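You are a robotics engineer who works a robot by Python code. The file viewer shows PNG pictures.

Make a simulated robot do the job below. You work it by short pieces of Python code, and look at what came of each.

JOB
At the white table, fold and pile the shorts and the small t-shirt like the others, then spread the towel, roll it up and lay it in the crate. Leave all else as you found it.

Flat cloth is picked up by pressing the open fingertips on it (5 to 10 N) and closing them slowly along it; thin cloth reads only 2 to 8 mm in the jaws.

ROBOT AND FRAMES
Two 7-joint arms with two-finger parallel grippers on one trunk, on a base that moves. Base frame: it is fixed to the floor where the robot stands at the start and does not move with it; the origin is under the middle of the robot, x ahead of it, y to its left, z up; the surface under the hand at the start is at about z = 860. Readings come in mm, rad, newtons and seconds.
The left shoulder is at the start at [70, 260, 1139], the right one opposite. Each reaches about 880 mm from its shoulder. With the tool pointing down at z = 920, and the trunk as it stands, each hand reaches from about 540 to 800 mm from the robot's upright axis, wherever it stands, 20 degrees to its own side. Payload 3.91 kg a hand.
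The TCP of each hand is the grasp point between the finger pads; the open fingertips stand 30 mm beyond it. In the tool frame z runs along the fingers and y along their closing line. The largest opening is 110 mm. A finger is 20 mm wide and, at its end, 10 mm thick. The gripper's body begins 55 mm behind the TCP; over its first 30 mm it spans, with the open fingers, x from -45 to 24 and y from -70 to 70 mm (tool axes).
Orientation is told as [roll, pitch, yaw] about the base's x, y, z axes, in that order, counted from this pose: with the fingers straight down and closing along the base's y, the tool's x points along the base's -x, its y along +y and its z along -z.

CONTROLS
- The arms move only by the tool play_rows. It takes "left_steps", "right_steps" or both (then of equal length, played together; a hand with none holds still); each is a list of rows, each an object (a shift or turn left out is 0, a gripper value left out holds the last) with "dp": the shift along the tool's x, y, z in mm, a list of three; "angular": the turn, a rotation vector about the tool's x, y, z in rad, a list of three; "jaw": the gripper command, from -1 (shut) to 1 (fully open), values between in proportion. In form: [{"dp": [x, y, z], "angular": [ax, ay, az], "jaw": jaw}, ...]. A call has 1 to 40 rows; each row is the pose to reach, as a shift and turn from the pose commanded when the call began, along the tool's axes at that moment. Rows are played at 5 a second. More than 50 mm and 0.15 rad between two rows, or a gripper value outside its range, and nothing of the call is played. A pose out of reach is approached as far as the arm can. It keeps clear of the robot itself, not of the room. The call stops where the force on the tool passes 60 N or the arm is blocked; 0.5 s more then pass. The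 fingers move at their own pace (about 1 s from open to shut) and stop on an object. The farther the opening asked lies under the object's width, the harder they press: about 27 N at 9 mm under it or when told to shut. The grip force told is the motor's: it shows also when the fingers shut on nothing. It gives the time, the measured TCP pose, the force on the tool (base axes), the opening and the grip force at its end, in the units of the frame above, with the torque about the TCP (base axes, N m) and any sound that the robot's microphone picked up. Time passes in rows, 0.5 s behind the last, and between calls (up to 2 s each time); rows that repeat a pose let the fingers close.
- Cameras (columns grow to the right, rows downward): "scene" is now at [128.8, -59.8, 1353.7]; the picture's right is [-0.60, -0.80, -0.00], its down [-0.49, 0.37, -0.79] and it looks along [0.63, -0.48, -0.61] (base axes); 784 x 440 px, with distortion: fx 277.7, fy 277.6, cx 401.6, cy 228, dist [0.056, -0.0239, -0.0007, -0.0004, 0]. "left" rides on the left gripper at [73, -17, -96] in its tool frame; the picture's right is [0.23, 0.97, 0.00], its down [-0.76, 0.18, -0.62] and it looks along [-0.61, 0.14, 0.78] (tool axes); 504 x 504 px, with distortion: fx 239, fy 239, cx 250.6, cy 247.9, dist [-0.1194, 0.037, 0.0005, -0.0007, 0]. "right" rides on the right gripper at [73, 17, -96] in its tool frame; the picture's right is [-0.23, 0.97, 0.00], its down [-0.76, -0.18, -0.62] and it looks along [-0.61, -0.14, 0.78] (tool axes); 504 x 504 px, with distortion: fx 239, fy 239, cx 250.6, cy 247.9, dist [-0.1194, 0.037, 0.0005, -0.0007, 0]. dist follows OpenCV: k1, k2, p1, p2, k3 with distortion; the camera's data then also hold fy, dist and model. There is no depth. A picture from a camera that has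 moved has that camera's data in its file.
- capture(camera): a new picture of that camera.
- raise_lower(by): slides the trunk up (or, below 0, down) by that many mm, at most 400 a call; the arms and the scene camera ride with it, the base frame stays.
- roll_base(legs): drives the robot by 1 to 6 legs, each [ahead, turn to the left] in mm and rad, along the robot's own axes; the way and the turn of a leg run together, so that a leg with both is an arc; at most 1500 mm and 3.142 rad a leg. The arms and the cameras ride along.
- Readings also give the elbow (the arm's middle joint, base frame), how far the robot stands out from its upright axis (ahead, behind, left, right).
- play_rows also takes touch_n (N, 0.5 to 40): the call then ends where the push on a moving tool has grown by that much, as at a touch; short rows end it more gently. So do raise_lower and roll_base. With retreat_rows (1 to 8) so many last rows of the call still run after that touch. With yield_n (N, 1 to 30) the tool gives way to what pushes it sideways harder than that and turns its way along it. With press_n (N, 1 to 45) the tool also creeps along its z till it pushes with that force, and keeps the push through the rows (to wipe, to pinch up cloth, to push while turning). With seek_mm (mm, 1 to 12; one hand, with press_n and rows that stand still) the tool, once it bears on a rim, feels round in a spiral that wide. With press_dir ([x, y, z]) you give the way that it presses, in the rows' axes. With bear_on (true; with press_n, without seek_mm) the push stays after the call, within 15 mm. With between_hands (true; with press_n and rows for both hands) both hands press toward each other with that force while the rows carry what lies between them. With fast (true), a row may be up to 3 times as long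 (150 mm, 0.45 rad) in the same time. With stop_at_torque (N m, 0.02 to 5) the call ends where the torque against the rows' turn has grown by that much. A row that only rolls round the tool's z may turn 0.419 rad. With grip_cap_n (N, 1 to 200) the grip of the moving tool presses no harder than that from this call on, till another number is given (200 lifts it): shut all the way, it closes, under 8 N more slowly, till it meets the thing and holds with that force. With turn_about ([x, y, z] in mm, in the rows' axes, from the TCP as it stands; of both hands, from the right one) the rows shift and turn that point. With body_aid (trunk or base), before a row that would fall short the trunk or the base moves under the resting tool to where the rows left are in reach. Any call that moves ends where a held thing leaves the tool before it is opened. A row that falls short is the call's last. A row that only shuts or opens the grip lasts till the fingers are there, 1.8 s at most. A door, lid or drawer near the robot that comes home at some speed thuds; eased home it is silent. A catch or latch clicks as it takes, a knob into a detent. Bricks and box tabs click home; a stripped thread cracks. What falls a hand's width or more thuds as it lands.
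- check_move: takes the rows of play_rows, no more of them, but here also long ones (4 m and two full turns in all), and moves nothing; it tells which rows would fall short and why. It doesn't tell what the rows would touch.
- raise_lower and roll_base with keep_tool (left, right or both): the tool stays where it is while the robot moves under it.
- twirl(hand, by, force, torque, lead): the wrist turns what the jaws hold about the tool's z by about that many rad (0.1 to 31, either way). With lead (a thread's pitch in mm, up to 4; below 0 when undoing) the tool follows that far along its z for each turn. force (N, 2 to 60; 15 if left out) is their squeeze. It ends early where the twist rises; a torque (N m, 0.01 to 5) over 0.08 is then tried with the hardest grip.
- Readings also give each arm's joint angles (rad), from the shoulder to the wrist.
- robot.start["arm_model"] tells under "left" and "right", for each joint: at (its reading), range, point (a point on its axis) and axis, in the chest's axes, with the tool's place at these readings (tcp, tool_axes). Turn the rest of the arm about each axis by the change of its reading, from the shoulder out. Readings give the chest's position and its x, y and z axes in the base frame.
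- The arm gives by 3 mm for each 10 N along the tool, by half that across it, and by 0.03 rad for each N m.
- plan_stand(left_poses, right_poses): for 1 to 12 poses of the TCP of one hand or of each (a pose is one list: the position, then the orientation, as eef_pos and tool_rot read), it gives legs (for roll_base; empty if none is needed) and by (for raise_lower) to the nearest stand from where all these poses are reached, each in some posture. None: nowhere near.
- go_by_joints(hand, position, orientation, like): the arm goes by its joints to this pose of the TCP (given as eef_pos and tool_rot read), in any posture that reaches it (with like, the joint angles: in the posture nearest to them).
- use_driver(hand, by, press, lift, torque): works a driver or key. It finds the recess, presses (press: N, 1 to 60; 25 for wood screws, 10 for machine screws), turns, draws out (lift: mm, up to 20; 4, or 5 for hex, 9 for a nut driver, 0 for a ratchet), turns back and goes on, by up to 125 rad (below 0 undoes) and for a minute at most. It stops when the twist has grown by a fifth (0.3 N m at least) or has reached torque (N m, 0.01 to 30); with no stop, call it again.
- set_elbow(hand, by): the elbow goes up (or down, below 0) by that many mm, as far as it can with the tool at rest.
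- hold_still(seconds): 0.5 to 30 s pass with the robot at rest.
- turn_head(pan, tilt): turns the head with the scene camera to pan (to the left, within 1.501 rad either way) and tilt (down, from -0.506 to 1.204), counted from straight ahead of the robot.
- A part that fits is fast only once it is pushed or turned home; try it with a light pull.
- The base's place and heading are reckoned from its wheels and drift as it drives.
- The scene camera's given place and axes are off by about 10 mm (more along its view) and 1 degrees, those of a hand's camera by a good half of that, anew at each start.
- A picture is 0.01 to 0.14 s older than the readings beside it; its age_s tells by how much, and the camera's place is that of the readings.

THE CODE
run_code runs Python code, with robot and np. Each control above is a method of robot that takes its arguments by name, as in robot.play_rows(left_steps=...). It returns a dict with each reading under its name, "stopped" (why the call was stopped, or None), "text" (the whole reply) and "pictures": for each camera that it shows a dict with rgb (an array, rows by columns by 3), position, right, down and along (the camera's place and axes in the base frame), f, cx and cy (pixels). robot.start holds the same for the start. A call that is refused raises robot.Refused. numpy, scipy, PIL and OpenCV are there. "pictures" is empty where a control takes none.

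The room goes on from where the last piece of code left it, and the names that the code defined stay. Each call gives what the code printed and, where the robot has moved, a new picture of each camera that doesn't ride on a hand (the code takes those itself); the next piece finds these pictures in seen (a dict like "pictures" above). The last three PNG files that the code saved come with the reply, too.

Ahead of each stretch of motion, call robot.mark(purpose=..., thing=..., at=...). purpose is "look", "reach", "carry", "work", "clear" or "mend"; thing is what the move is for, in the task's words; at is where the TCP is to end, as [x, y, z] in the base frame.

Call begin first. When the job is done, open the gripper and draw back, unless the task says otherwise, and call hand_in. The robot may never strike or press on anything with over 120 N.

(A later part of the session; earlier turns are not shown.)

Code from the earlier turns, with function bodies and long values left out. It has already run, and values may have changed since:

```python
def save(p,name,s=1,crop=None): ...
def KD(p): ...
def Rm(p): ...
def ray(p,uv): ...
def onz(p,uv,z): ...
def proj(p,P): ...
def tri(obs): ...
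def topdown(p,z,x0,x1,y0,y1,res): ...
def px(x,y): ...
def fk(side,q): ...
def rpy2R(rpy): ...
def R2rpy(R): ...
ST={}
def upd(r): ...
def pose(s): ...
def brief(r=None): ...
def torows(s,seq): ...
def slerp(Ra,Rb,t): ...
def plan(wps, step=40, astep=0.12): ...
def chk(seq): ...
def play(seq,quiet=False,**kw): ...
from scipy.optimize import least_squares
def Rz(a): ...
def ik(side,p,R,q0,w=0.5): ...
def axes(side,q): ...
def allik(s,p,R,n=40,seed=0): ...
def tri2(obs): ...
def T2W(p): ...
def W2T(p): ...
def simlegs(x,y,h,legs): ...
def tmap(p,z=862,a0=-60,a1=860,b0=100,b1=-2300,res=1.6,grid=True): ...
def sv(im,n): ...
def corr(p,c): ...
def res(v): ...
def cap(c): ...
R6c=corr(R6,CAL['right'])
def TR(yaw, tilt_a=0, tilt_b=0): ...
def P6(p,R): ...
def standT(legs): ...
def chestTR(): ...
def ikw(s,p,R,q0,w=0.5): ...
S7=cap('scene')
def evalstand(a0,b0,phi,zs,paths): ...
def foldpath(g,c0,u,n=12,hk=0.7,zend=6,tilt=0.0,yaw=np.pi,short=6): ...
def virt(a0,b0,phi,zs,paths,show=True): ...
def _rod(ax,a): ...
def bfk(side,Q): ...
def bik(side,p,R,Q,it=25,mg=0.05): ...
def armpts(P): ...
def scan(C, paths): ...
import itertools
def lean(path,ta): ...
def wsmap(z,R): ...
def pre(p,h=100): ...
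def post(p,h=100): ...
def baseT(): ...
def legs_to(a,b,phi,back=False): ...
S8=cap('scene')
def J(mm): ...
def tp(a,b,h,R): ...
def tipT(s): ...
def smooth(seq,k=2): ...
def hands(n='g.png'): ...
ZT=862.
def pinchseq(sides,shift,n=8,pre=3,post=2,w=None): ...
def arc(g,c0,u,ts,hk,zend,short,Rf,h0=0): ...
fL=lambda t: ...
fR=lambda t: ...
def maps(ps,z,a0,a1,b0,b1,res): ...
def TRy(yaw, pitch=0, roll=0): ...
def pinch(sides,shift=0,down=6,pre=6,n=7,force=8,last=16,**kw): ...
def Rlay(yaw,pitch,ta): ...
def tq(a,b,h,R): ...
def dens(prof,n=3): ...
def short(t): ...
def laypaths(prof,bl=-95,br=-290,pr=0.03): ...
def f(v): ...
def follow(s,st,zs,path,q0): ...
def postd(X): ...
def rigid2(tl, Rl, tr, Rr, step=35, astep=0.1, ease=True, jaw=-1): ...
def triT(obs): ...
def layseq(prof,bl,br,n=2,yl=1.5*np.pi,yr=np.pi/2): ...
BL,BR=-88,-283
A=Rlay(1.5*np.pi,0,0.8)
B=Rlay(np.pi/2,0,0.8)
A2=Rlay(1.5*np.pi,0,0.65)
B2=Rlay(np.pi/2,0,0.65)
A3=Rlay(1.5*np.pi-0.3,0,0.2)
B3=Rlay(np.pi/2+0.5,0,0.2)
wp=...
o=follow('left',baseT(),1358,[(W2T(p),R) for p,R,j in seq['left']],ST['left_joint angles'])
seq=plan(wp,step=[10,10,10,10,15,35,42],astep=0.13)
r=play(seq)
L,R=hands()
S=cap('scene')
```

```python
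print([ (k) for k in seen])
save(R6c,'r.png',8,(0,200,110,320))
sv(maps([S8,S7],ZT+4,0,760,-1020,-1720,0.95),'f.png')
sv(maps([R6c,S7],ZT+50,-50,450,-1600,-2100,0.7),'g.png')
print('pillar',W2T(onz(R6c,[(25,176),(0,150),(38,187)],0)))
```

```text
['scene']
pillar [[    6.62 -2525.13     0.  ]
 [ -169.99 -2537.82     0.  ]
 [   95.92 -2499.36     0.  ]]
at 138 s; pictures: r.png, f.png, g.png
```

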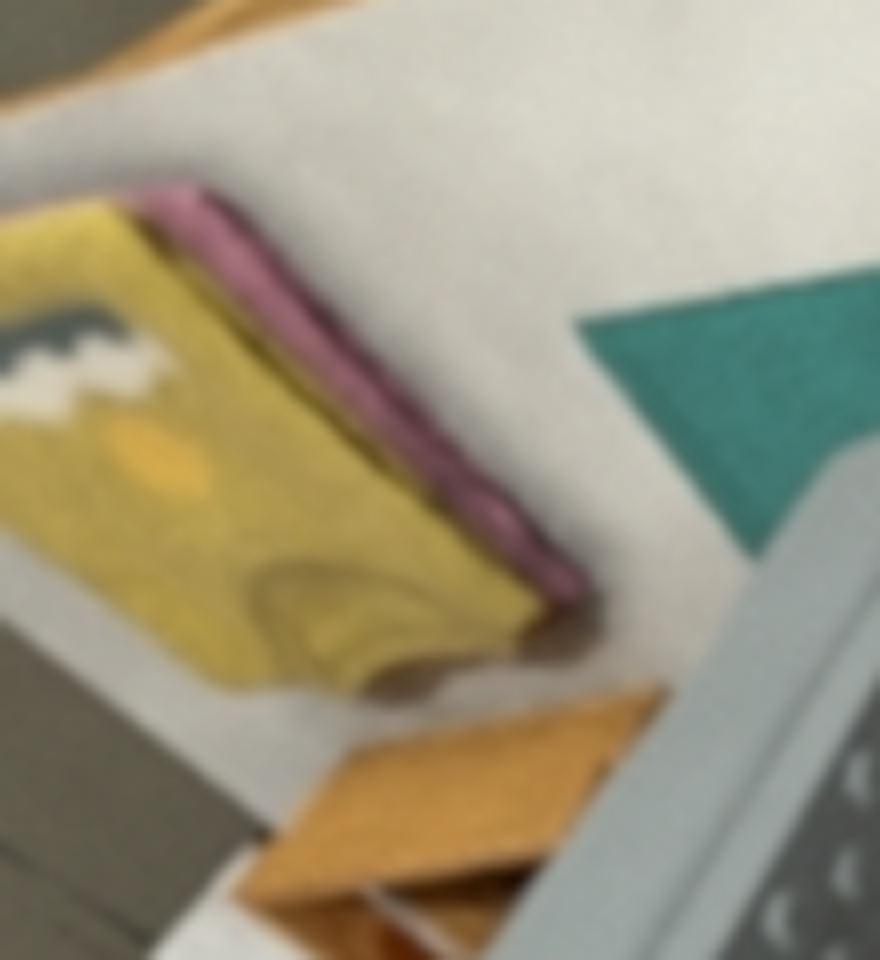

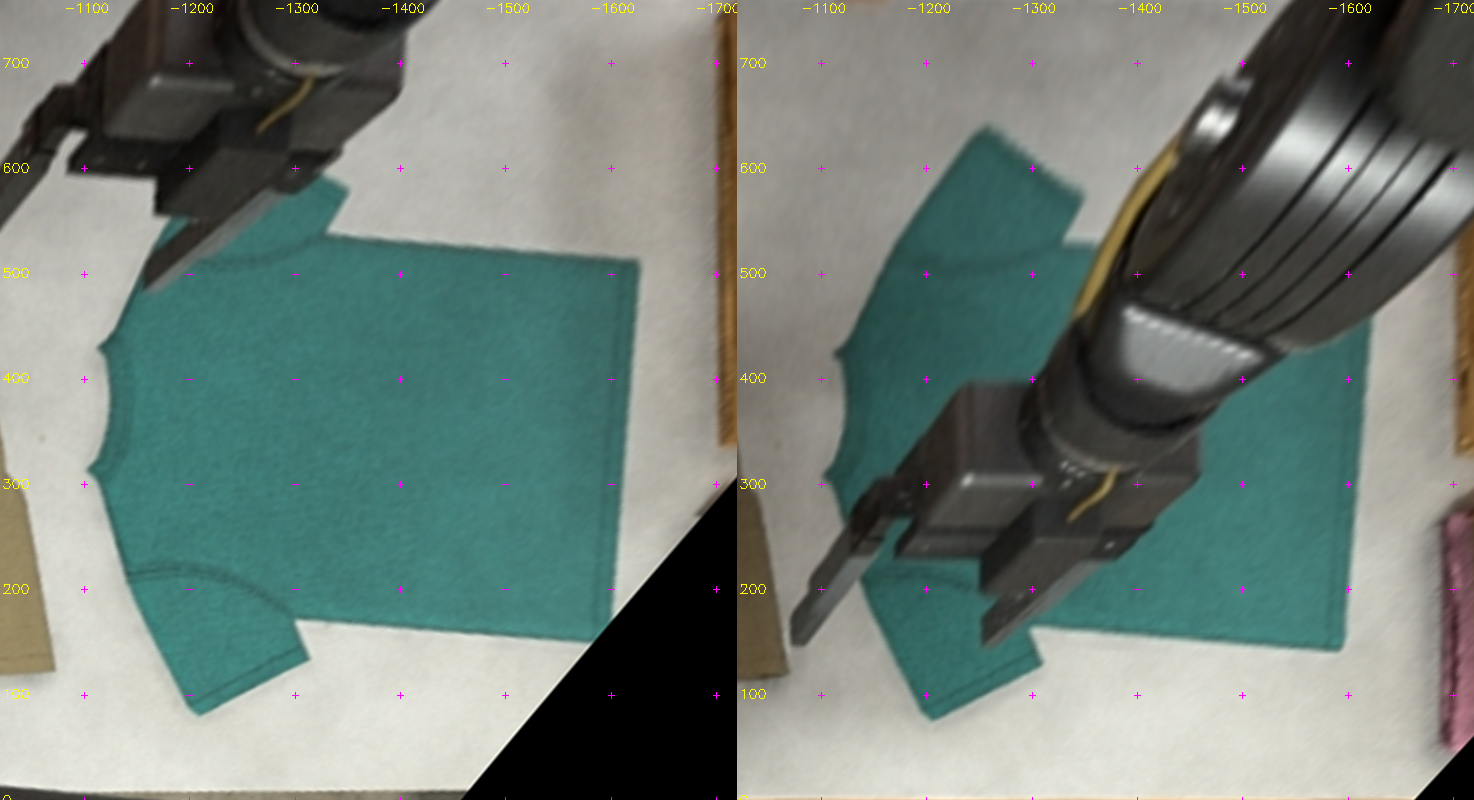

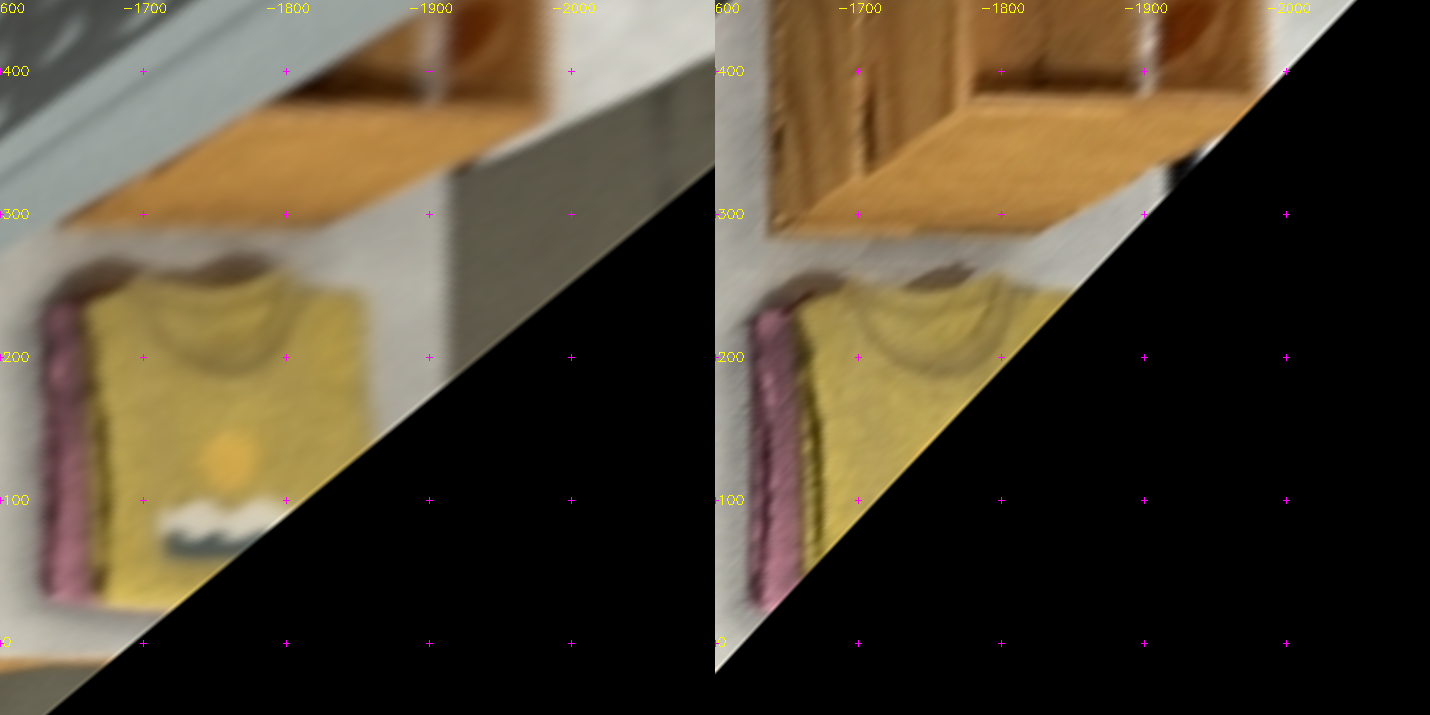

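```python
def Rb(yaw,ta=0,tb=0): return TR(yaw,ta,tb)
CL0=np.array([373.,-1109]); CU=np.array([-0.082,-0.9966]); CN=np.array([0.9966,-0.082])
def tarc(g,c0,u,ts,hk,zend,short,Rf,h0=0): return [(W2T(p),R) for p,R,j in arc(g,c0,u,ts,hk,zend,short,Rf,h0)]
ts=np.linspace(0,1,5); YL=1.5*np.pi-0.08; YR=np.pi/2-0.08
nearP={'left':tarc((110,-1210),CL0-97*CN,CU,ts,0.8,14,5,lambda t:Rb(YL,-0.6*t)),'right':tarc((178,-1582),CL0-97*CN,CU,ts,0.9,14,5,lambda t:Rb(YR,-0.6*t))}
farP={'left':tarc((612,-1255),CL0+97*CN,CU,ts,0.8,20,5,lambda t:Rb(YL,0.6*t)),'right':tarc((486,-1612),CL0+97*CN,CU,ts,0.9,20,5,lambda t:Rb(YR,0.6*t))}
for a0,b0,ph,zs in itertools.product([-90,-130],[-1400,-1330],[-0.1,-0.25],[1358,1290]):
    print((a0,b0,ph,zs),'N:',short(virt(a0,b0,ph,zs,nearP)['text']).replace('hand would fall short','').replace('\n',' | '),'\n      F:',short(virt(a0,b0,ph,zs,farP)['text']).replace('hand would fall short','').replace('\n',' | '))
```

```text
(-90, -1400, -0.1, 1358) N: left : row 2 (row 2: joint 3, 4 at its end ; short by 70.0 mm and 0.105 rad) 
      F: left : row 1, 5 (row 1: joint 3 at its end ; short by 9.0 mm and 0.017 rad)
(-90, -1400, -0.1, 1290) N: left : row 1, 2, 3 (row 1: joint 3, 4 at its end ; short by 148.0 mm and 0.209 rad) 
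      F: left : row 5 (row 5: joint 3, 4, 5 at its end ; short by 32.0 mm and 0.052 rad)
(-90, -1400, -0.25, 1358) N: left : row 1, 2, 3 (row 1: joint 3, 4 at its end ; short by 145.0 mm and 0.209 rad) 
      F: left : row 5 (row 5: joint 3, 5 at its end ; short by 68.0 mm and 0.105 rad)
(-90, -1400, -0.25, 1290) N: left : row 1, 2, 3 (row 1: joint 3, 4 at its end ; short by 200.0 mm and 0.314 rad) 
      F: left : row 4, 5 (row 4: joint 3, 4 at its end ; short by 29.0 mm and 0.035 rad)
(-90, -1330, -0.1, 1358) N: every row is in reach 
      F: left : row 1, 5 (row 1: joint 3 at its end ; short by 29.0 mm and 0.07 rad)
(-90, -1330, -0.1, 1290) N: left : row 1, 2 (row 1: joint 3, 4 at its end ; short by 94.0 mm and 0.14 rad) 
      F: left : row 1, 5 (row 1: joint 3 at its end ; short by 5.0 mm and 0.017 rad)
(-90, -1330, -0.25, 1358) N: left : row 2, 3 (row 2: joint 3, 4 at its end ; short by 66.0 mm and 0.087 rad) 
      F: left : row 5 (row 5: joint 3, 5 at its end ; short by 46.0 mm and 0.07 rad)
(-90, -1330, -0.25, 1290) N: left : row 1, 2, 3 (row 1: joint 3, 4 at its end ; short by 150.0 mm and 0.244 rad) 
      F: left : row 5 (row 5: joint 3, 4 at its end ; short by 72.0 mm and 0.105 rad)
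(-130, -1400, -0.1, 1358) N: left : row 5 (row 5: joint 3 at its end ; short by 21.0 mm and 0.035 rad) 
      F: left : row 1, 2 (row 1: joint 3 at its end ; short by 53.0 mm and 0.105 rad)
(-130, -1400, -0.1, 1290) N: left : row 1, 2, 5 (row 1: joint 3, 4 at its end ; short by 87.0 mm and 0.122 rad) 
      F: left : row 1 (row 1: joint 3 at its end ; short by 29.0 mm and 0.07 rad)
(-130, -1400, -0.25, 1358) N: left : row 2 (row 2: joint 3, 4 at its end ; short by 75.0 mm and 0.105 rad) 
      F: left : row 1, 5 (row 1: joint 3 at its end ; short by 8.0 mm and 0.017 rad) | right : row 1 (row 1: joint 3 at its end ; short by 12.0 mm and 0.0 rad)
(-130, -1400, -0.25, 1290) N: left : row 1, 2, 3 (row 1: joint 3, 4 at its end ; short by 150.0 mm and 0.262 rad) 
      F: left : row 5 (row 5: joint 3, 4, 5 at its end ; short by 36.0 mm and 0.052 rad)
(-130, -1330, -0.1, 1358) N: left : row 5 (row 5: joint 3 at its end ; short by 31.0 mm and 0.052 rad) 
      F: left : row 1, 2 (row 1: joint 3 at its end ; short by 68.0 mm and 0.14 rad)
(-130, -1330, -0.1, 1290) N: left : row 5 (row 5: joint 3 at its end ; short by 16.0 mm and 0.017 rad) 
      F: left : row 1, 2 (row 1: joint 3 at its end ; short by 43.0 mm and 0.105 rad)
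(-130, -1330, -0.25, 1358) N: every row is in reach 
      F: left : row 1, 5 (row 1: joint 3 at its end ; short by 26.0 mm and 0.07 rad) | right : row 1 (row 1: joint 3 at its end ; short by 7.0 mm and 0.0 rad)
(-130, -1330, -0.25, 1290) N: left : row 1, 2 (row 1: joint 3, 4 at its end ; short by 95.0 mm and 0.175 rad) 
      F: left : row 5 (row 5: joint 3, 5 at its end ; short by 11.0 mm and 0.017 rad)
at 138 s; pictures: scene
```

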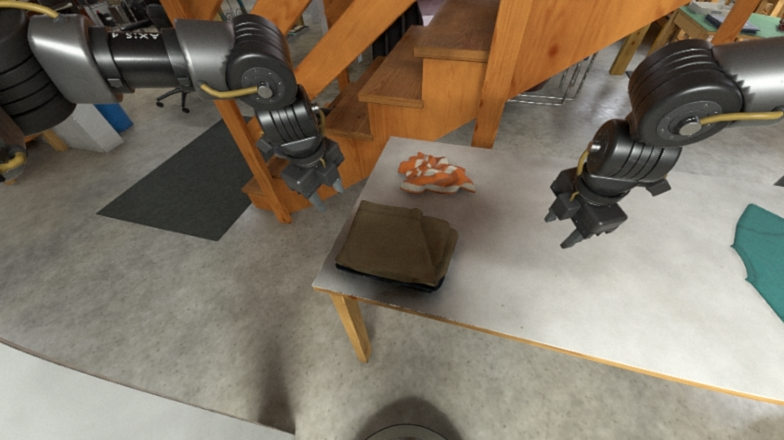

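```python
def vs(st,zs,P): return short(virt(*st,zs,P)['text']).replace('hand would fall short','').replace('\n',' | ')
def mkfar(tl,tr): return {'left':tarc((612,-1255),CL0+97*CN,CU,ts,0.8,20,5,lambda t:Rb(YL,tl*t)),'right':tarc((486,-1612),CL0+97*CN,CU,ts,0.9,20,5,lambda t:Rb(YR,tr*t))}
for b0 in(-1300,-1340,-1380):
  for ph in(0,-0.1):
    for a0 in(-100,-120): print('N',(a0,b0,ph),vs((a0,b0,ph),1358,nearP))
    for a0 in(-45,-65): print('   F',(a0,b0,ph),vs((a0,b0,ph),1358,mkfar(0.3,0.6)))
```

```text
N (-100, -1300, 0) left : row 5 (row 5: joint 3 at its end ; short by 38.0 mm and 0.052 rad)
N (-120, -1300, 0) left : row 5 (row 5: joint 3 at its end ; short by 54.0 mm and 0.07 rad)
   F (-45, -1300, 0) left : row 1 (row 1: joint 3 at its end ; short by 24.0 mm and 0.035 rad)
   F (-65, -1300, 0) left : row 1, 2 (row 1: joint 3 at its end ; short by 46.0 mm and 0.087 rad)
N (-100, -1300, -0.1) left : row 5 (row 5: joint 3 at its end ; short by 13.0 mm and 0.017 rad)
N (-120, -1300, -0.1) left : row 5 (row 5: joint 3 at its end ; short by 29.0 mm and 0.035 rad)
   F (-45, -1300, -0.1) every row is in reach
   F (-65, -1300, -0.1) left : row 1 (row 1: joint 3 at its end ; short by 13.0 mm and 0.017 rad)
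N (-100, -1340, 0) left : row 5 (row 5: joint 3 at its end ; short by 29.0 mm and 0.035 rad)
N (-120, -1340, 0) left : row 5 (row 5: joint 3 at its end ; short by 46.0 mm and 0.07 rad)
   F (-45, -1340, 0) left : row 1 (row 1: joint 3 at its end ; short by 9.0 mm and 0.017 rad)
   F (-65, -1340, 0) left : row 1 (row 1: joint 3 at its end ; short by 31.0 mm and 0.052 rad)
N (-100, -1340, -0.1) left : row 5 (row 5: joint 3 at its end ; short by 5.0 mm and 0.0 rad)
N (-120, -1340, -0.1) left : row 5 (row 5: joint 3 at its end ; short by 22.0 mm and 0.035 rad)
   F (-45, -1340, -0.1) every row is in reach
   F (-65, -1340, -0.1) every row is in reach
N (-100, -1380, 0) left : row 5 (row 5: joint 3 at its end ; short by 23.0 mm and 0.035 rad)
N (-120, -1380, 0) left : row 5 (row 5: joint 3 at its end ; short by 39.0 mm and 0.052 rad)
   F (-45, -1380, 0) every row is in reach
   F (-65, -1380, 0) left : row 1 (row 1: joint 3 at its end ; short by 19.0 mm and 0.035 rad)
N (-100, -1380, -0.1) every row is in reach
N (-120, -1380, -0.1) left : row 5 (row 5: joint 3 at its end ; short by 16.0 mm and 0.017 rad)
   F (-45, -1380, -0.1) every row is in reach
   F (-65, -1380, -0.1) every row is in reach
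at 138 s; pictures: scene
```

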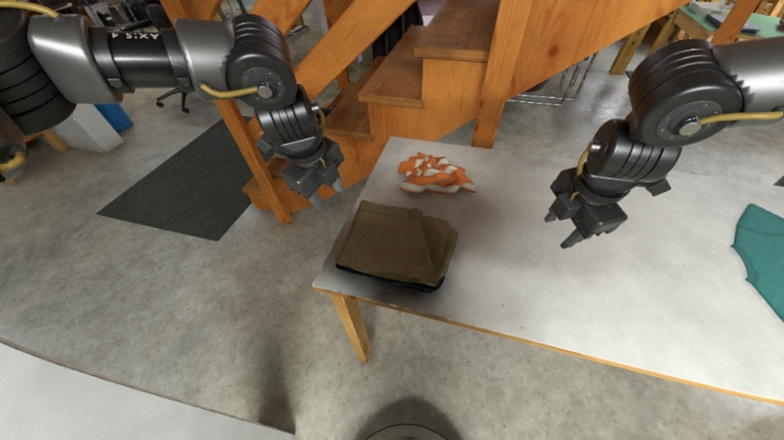

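```python
def legs_arc(a,b,phi,arc_len=200,back=False):
    x,y,h=baseT()
    def f(v): return simlegs(x,y,h,[[0,v[0]],[v[1],0],[arc_len,phi-h-v[0]]])[-1][:2]-[a,b]
    l=legs_to(a,b,phi,back); v=least_squares(f,[l[0][1],l[1][0]-arc_len]).x
    return [[0.,float(v[0])],[float(v[1]),0.],[float(arc_len),float(phi-h-v[0])]]
legs=legs_arc(-240,-1333,-0.12); print(legs)
robot.mark(purpose='reach',thing='the small t-shirt',at=T2W([300,-1250,1140]).tolist())
r=upd(robot.roll_base(legs=legs)); brief(r); print(baseT())
upd(robot.turn_head(pan=-0.1,tilt=1.0))
S9=cap('scene'); L9,R9=hands(); sv(tmap(S9,ZT+4,b0=-900,b1=-2100,res=0.9),'f.png')
```

```text
[[0.0, -1.7445150742584448], [825.4716632327257, 0.0], [200.0, 1.3719152022009098]]
left [1190.2, -1418.3, 1141.2] [0.195, 0.059, -1.546] F [-0.5, -0.1, -0.2] gap 49.9 gf 0.0 elb [933.0, -1330.0, 1446.0] q [1.845, 0.4, -1.881, 1.665, -1.234, 0.061, 0.712]
right [1369.3, -1854.4, 1132.2] [-0.174, 0.096, 2.386] F [-0.5, -0.2, 0.2] gap 49.9 gf 0.1 elb [1348.0, -2087.0, 1479.0] q [2.028, 0.691, -2.142, 2.087, -1.173, -0.024, 1.084]
t 151.1 base [788.8, -1876.6, 0.575] out [630.0, 280.0, 450.0, 560.0] chest [788.6, -1876.7, 1357.4]
[ -246.48 -1343.66    -0.12]
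at 152 s; pictures: scene, g.png, f.png
```

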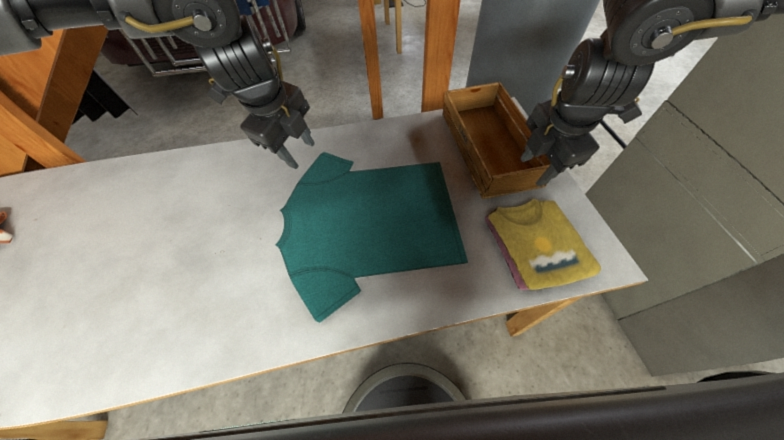

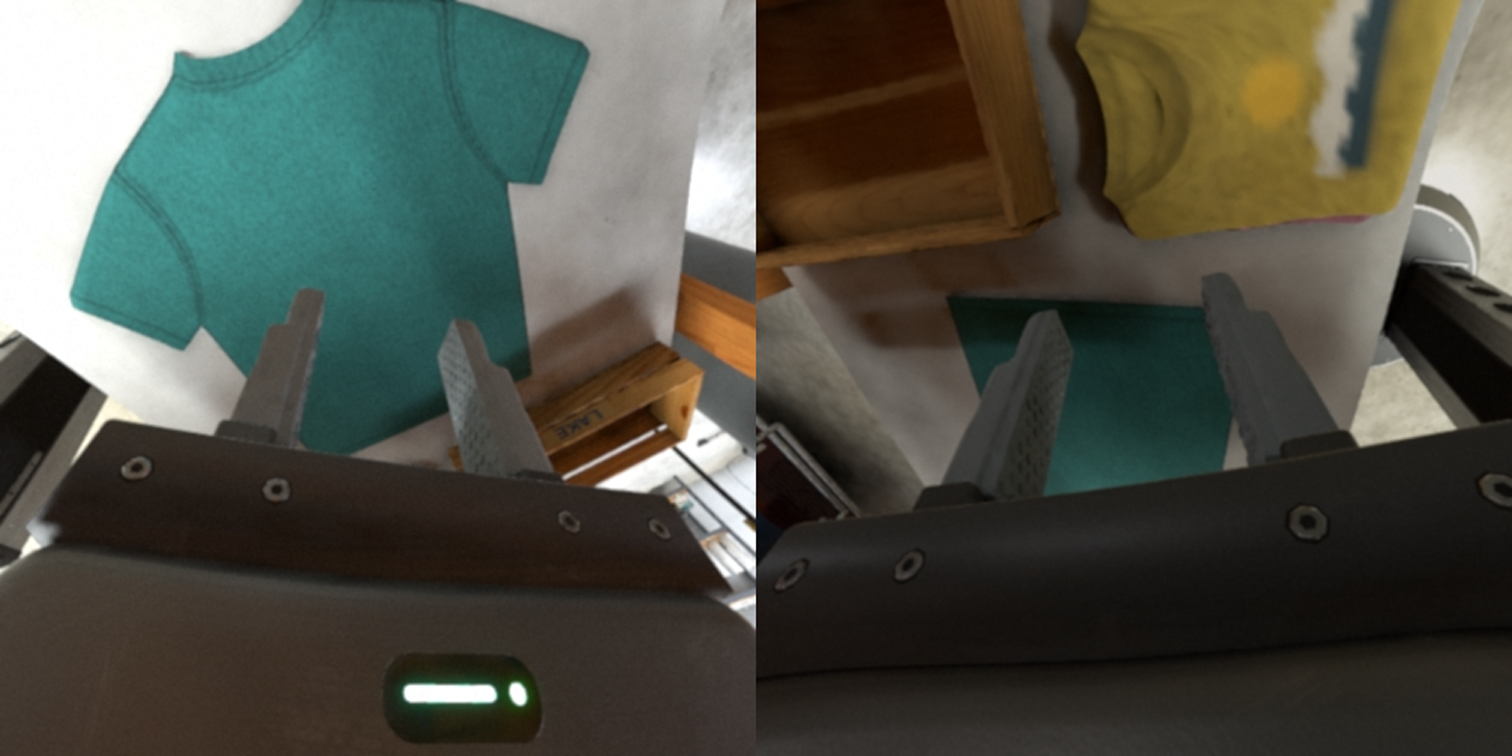

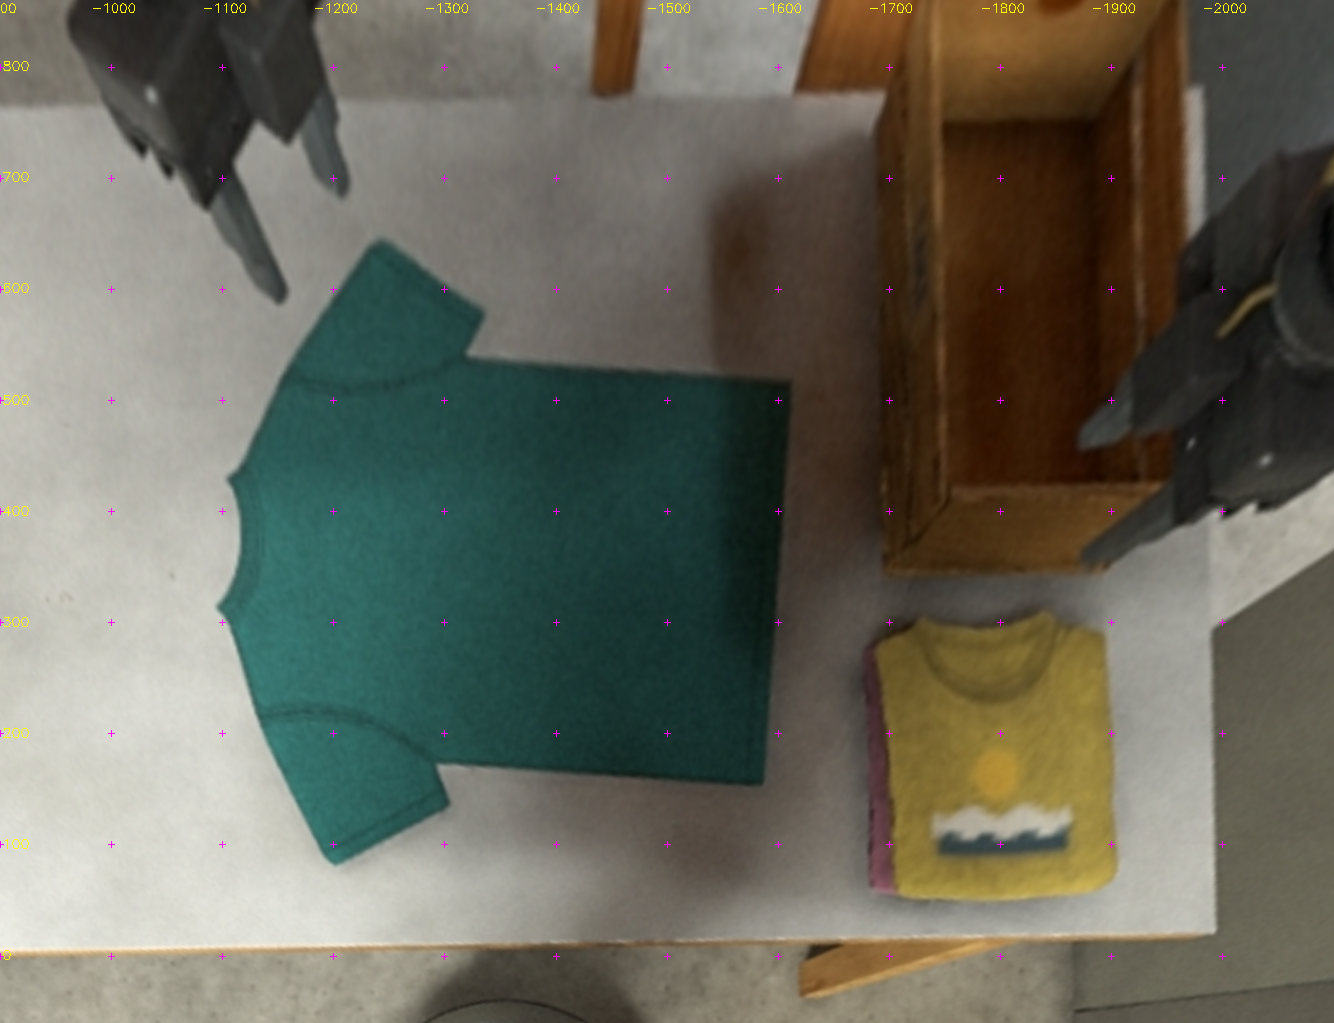

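```python
print('sun',triT([(S9,(543,244)),(R9,((1275-756)/1.5,92/1.5))]))
print('neckL',triT([(S9,(497.5,207)),(R9,((1105-756)/1.5,195/1.5))]),'neckR',triT([(S9,(533,198)),(R9,((1076-756)/1.5,45/1.5))]))
print('crate top corner',triT([(S9,(491.5,179)),(R9,((1015-756)/1.5,230/1.5))]))
print('cabinet',W2T(onz(S9,[(656,373),(617,320),(585,195)],0)))
sv(maps([S9,R9],ZT+45,0,400,-1620,-1980,0.48),'f.png'); save(S9,'s.png',5,(430,70,660,300))
sv(maps([S9,L9],ZT+4,40,700,-1050,-1650,0.8),'g.png')
```

```text
sun (array([  146., -1777.,    39.]), array([3.7, 3.7]))
neckL (array([  285., -1715.,    29.]), array([2.9, 2.9])) neckR (array([  293., -1825.,    28.]), array([4., 4.]))
crate top corner (array([  346., -1703.,    84.]), array([0.7, 0.7]))
cabinet [[ -224.68 -2546.23     0.  ]
 [   30.56 -2515.98     0.  ]
 [  813.57 -2800.18    -0.  ]]
at 152 s; pictures: f.png, s.png, g.png
```

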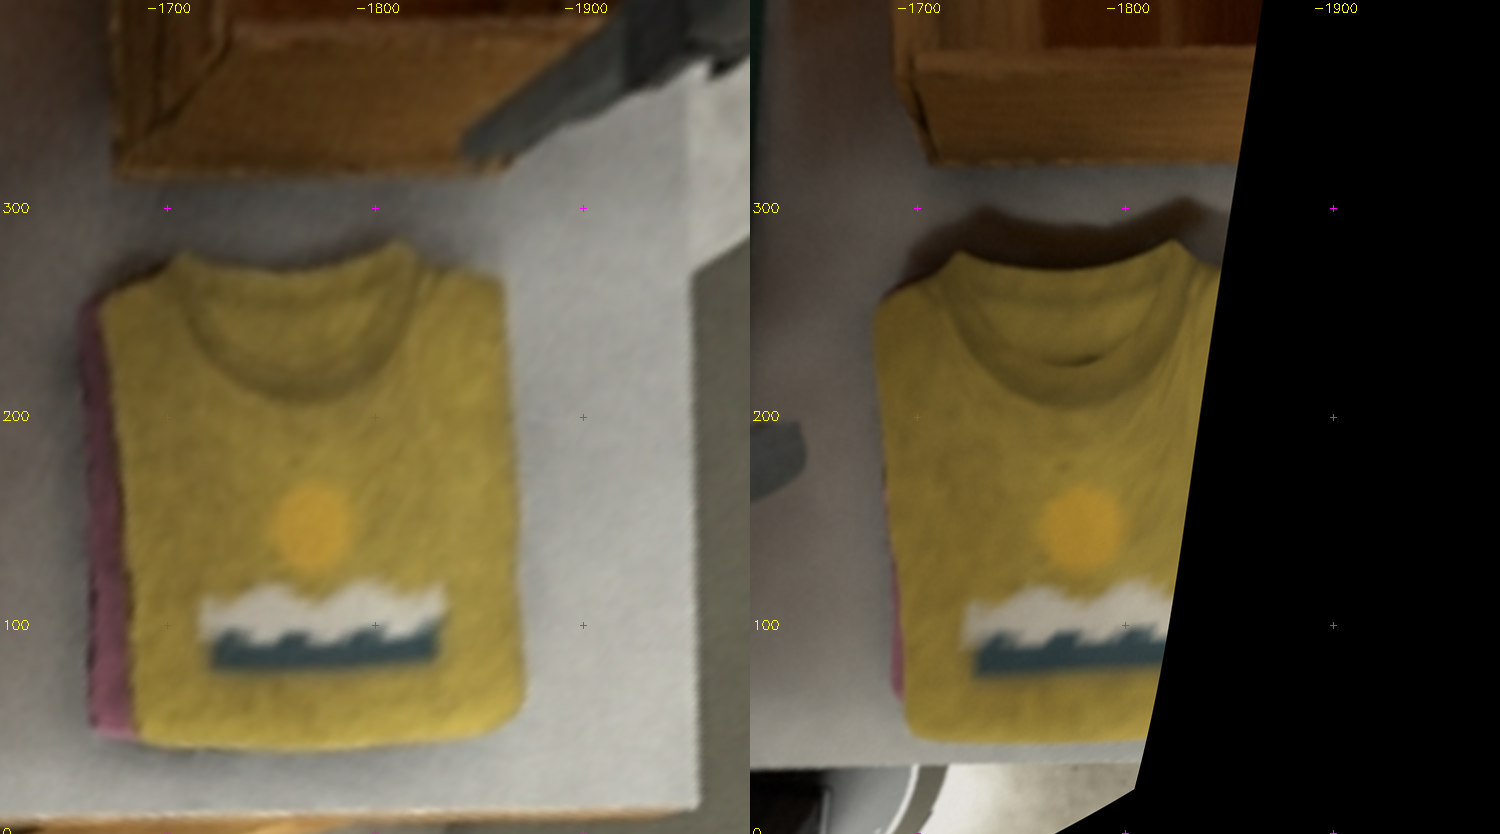

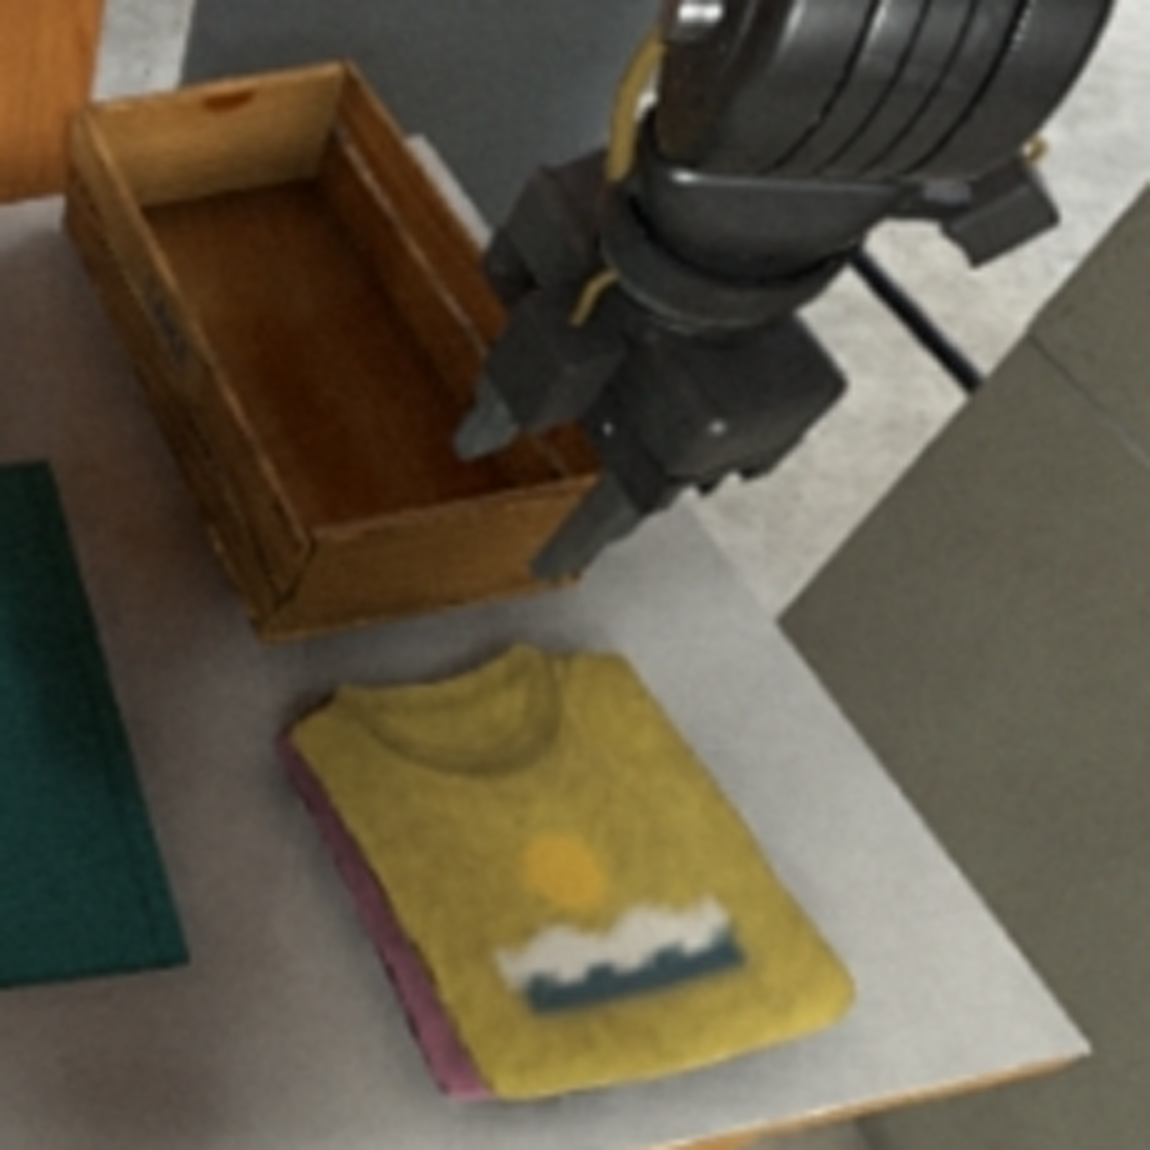

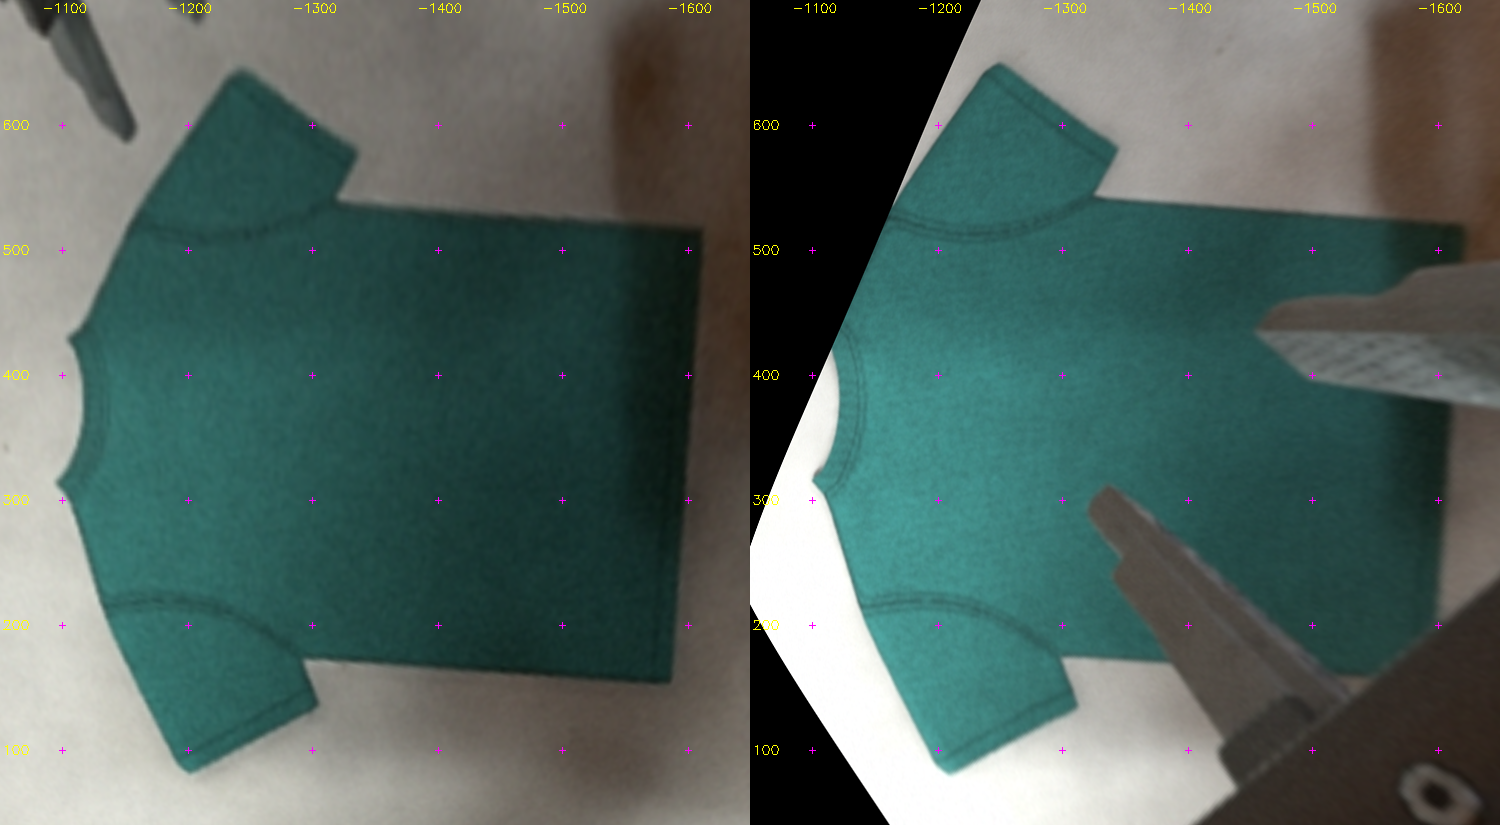

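```python
CL0=np.array([373.,-1105]); CU=np.array([-0.070,-0.9975]); CN=np.array([0.9975,-0.070]); YL=1.5*np.pi-0.07; YR=np.pi/2-0.07
robot.mark(purpose='reach',thing="the t-shirt's near sleeve and hem corner",at=T2W([113,-1209,905]).tolist())
r=upd(robot.roll_base(legs=[[150,0]])); print(baseT())
RL=Rlay(YL,0,0); RR=Rlay(YR,0.15,0)
seq=smooth(plan({'left':[(tp(125,-1209,70,RL),RL,J(38)),(tp(113,-1209,12,RL),RL,J(38))],'right':[(tp(195,-1590,80,RR),RR,J(38)),(tp(184,-1581,12,RR),RR,J(38))]},step=[42,25]),1)
r=chk(seq)
```

```text
[  -95.13 -1361.33    -0.12]
check(14 rows): left hand would fall short: row 9, 10, 11, 12, 13 (row 9: joint 3, 4 at its end (1 is at the shoulder); short by 26.0 mm and 0.035 rad; another posture of the arm reaches the last pose; with body_aid the robot looks for a place from which the rows are in reach)
at 154 s; pictures: scene
```

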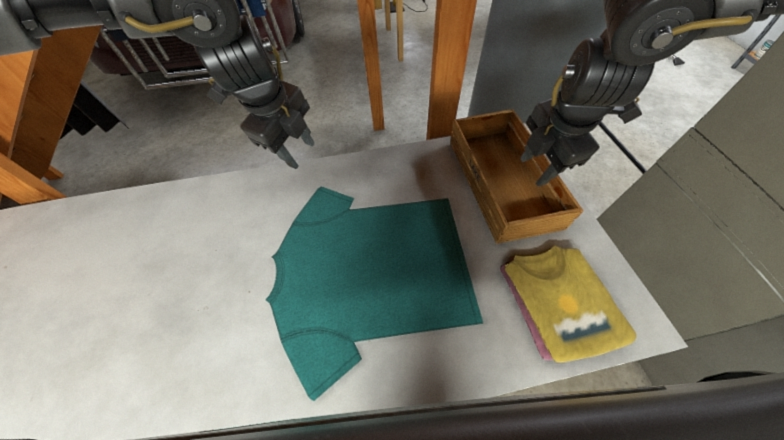

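```python
RLa=Rlay(YL,0,-0.3)
seq=smooth(plan({'left':[(tp(150,-1209,60,RLa),RLa,J(38)),(tp(113,-1209,10,RL),RL,J(38))],'right':[(tp(200,-1590,70,RR),RR,J(38)),(tp(184,-1581,10,RR),RR,J(38))]},step=[42,20],astep=0.1),1)
ts=np.r_[0.02,np.linspace(0.07,1,14)]
fL=lambda t:Rlay(YL,0,-0.6*min(1,t*2.2)); fR=lambda t:Rlay(YR,0.15,-0.75*t)
fold={'left':arc((126,-1210),CL0-95*CN,CU,ts,0.8,14,6,fL),'right':arc((197,-1582),CL0-95*CN,CU,ts,0.9,14,6,fR)}
r=chk({s:seq[s]+fold[s] for s in seq})
if 'every row' in r['text']:
    r=play(seq); L,R=hands(); print(tipT('left'),tipT('right'))
    sv(np.hstack([tmap(L,ZT+2,a0=50,a1=200,b0=-1140,b1=-1290,res=0.25),tmap(R,ZT+2,a0=110,a1=260,b0=-1500,b1=-1650,res=0.25)]),'f.png')
```

```text
check(29 rows): every row is in reach
left [977.2, -1543.9, 902.8] [0.002, -0.002, -0.942] F [-0.2, 0.0, 0.4] gap 38.1 gf 0.1 elb [1131.0, -1361.0, 1207.0] q [1.223, 0.017, -2.405, 2.466, -1.306, -0.866, 2.532]
right [1268.0, -1781.4, 903.6] [0.0, 0.147, 2.194] F [-0.3, 0.0, 0.0] gap 38.1 gf 0.1 elb [1446.0, -1807.0, 1277.0] q [1.412, 0.168, -2.288, 2.199, -1.176, -0.497, 1.965]
t 158.1 base [912.8, -1794.8, 0.576] out [520.0, 280.0, 330.0, 380.0] chest [914.5, -1794.3, 1357.4]
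>> left joints allow a turn about the tool's z of: [5.411, -0.524]
>> right joints allow a turn about the tool's z of: [1.047, -4.887]
[  111.49 -1208.74    10.78] [  182.53 -1581.67    10.46]
at 158 s; pictures: scene, g.png, f.png
```

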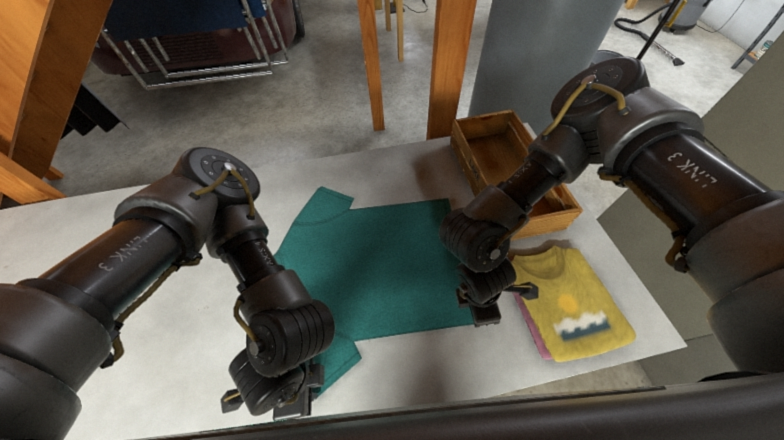

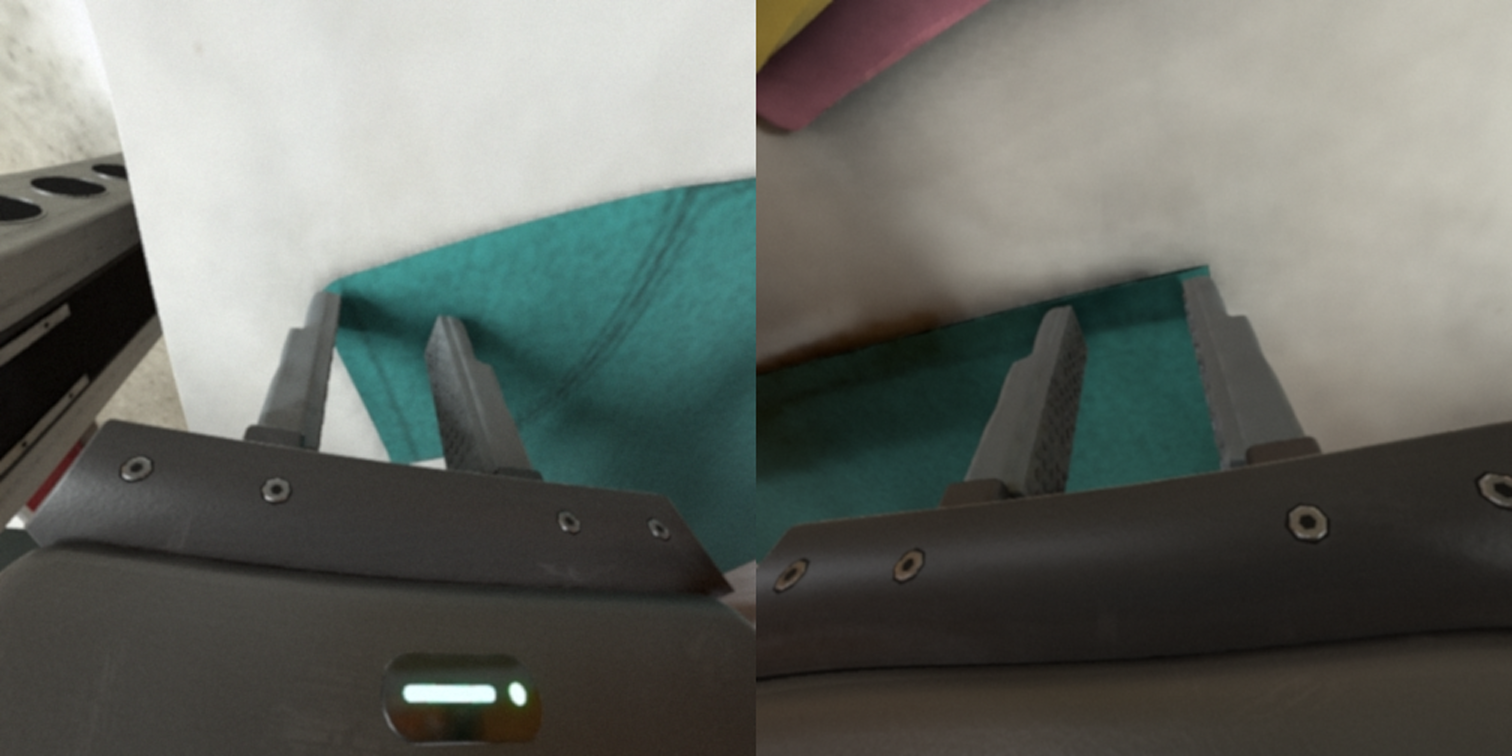

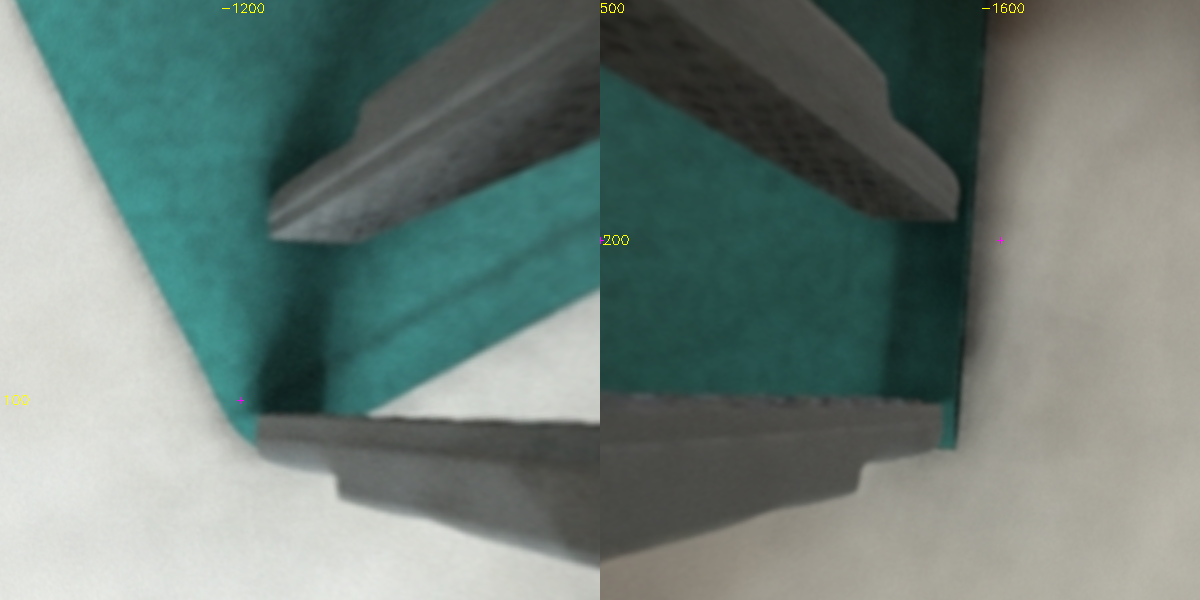

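```python
def pinch2(tg,shift,force=7,pre=5,n=5,last=14):
    # tg: side -> (a,b,h) of the tips where the press begins
    seq={}
    for s,(a,b,h) in tg.items():
        p0,R=pose(s); p=tp(a,b,h,R); g=ST[s+'_finger_gap']; sh=shift[s] if isinstance(shift,dict) else shift
        q=[((p+p0)/2,R,None)]+[(p,R,None)]*pre
        for k in range(1,n+1):
            gk=g+(last-g)*k/n; q.append((p+R[:,1]*sh*(g-gk)/2,R,J(gk)))
        q+=[(p+R[:,1]*sh*(g-5)/2,R,-1)]*2; seq[s]=q
    return play(seq,press_n=force)
robot.mark(purpose='work',thing="pinch the t-shirt's near side",at=tp(130,-1208,1,RL).tolist())
r=pinch2({'left':(116,-1207,5),'right':(180,-1578,5)},{'left':0.9,'right':-0.9}); print(tipT('left'),tipT('right'))
L,R=hands()
```

```text
left [990.5, -1532.3, 892.4] [-0.002, 0.0, -0.948] F [-2.3, -0.8, 7.1] gap 5.1 gf 3.6 elb [1105.0, -1322.0, 1208.0] q [1.222, 0.141, -2.34, 2.396, -1.239, -0.824, 2.295]
right [1274.6, -1773.3, 893.1] [0.0, 0.147, 2.199] F [-1.6, -1.2, 6.6] gap 5.1 gf 3.3 elb [1447.0, -1811.0, 1271.0] q [1.395, 0.18, -2.279, 2.135, -1.157, -0.485, 1.89]
t 160.9 base [912.8, -1794.8, 0.576] out [510.0, 280.0, 380.0, 380.0] chest [913.2, -1795.3, 1357.4]
>> left joints allow a turn about the tool's z of: [5.236, -0.698]
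>> right joints allow a turn about the tool's z of: [1.047, -4.887]
[  129.02 -1208.28     0.4 ] [  192.81 -1579.67    -0.04]
at 161 s; pictures: scene, g.png
```

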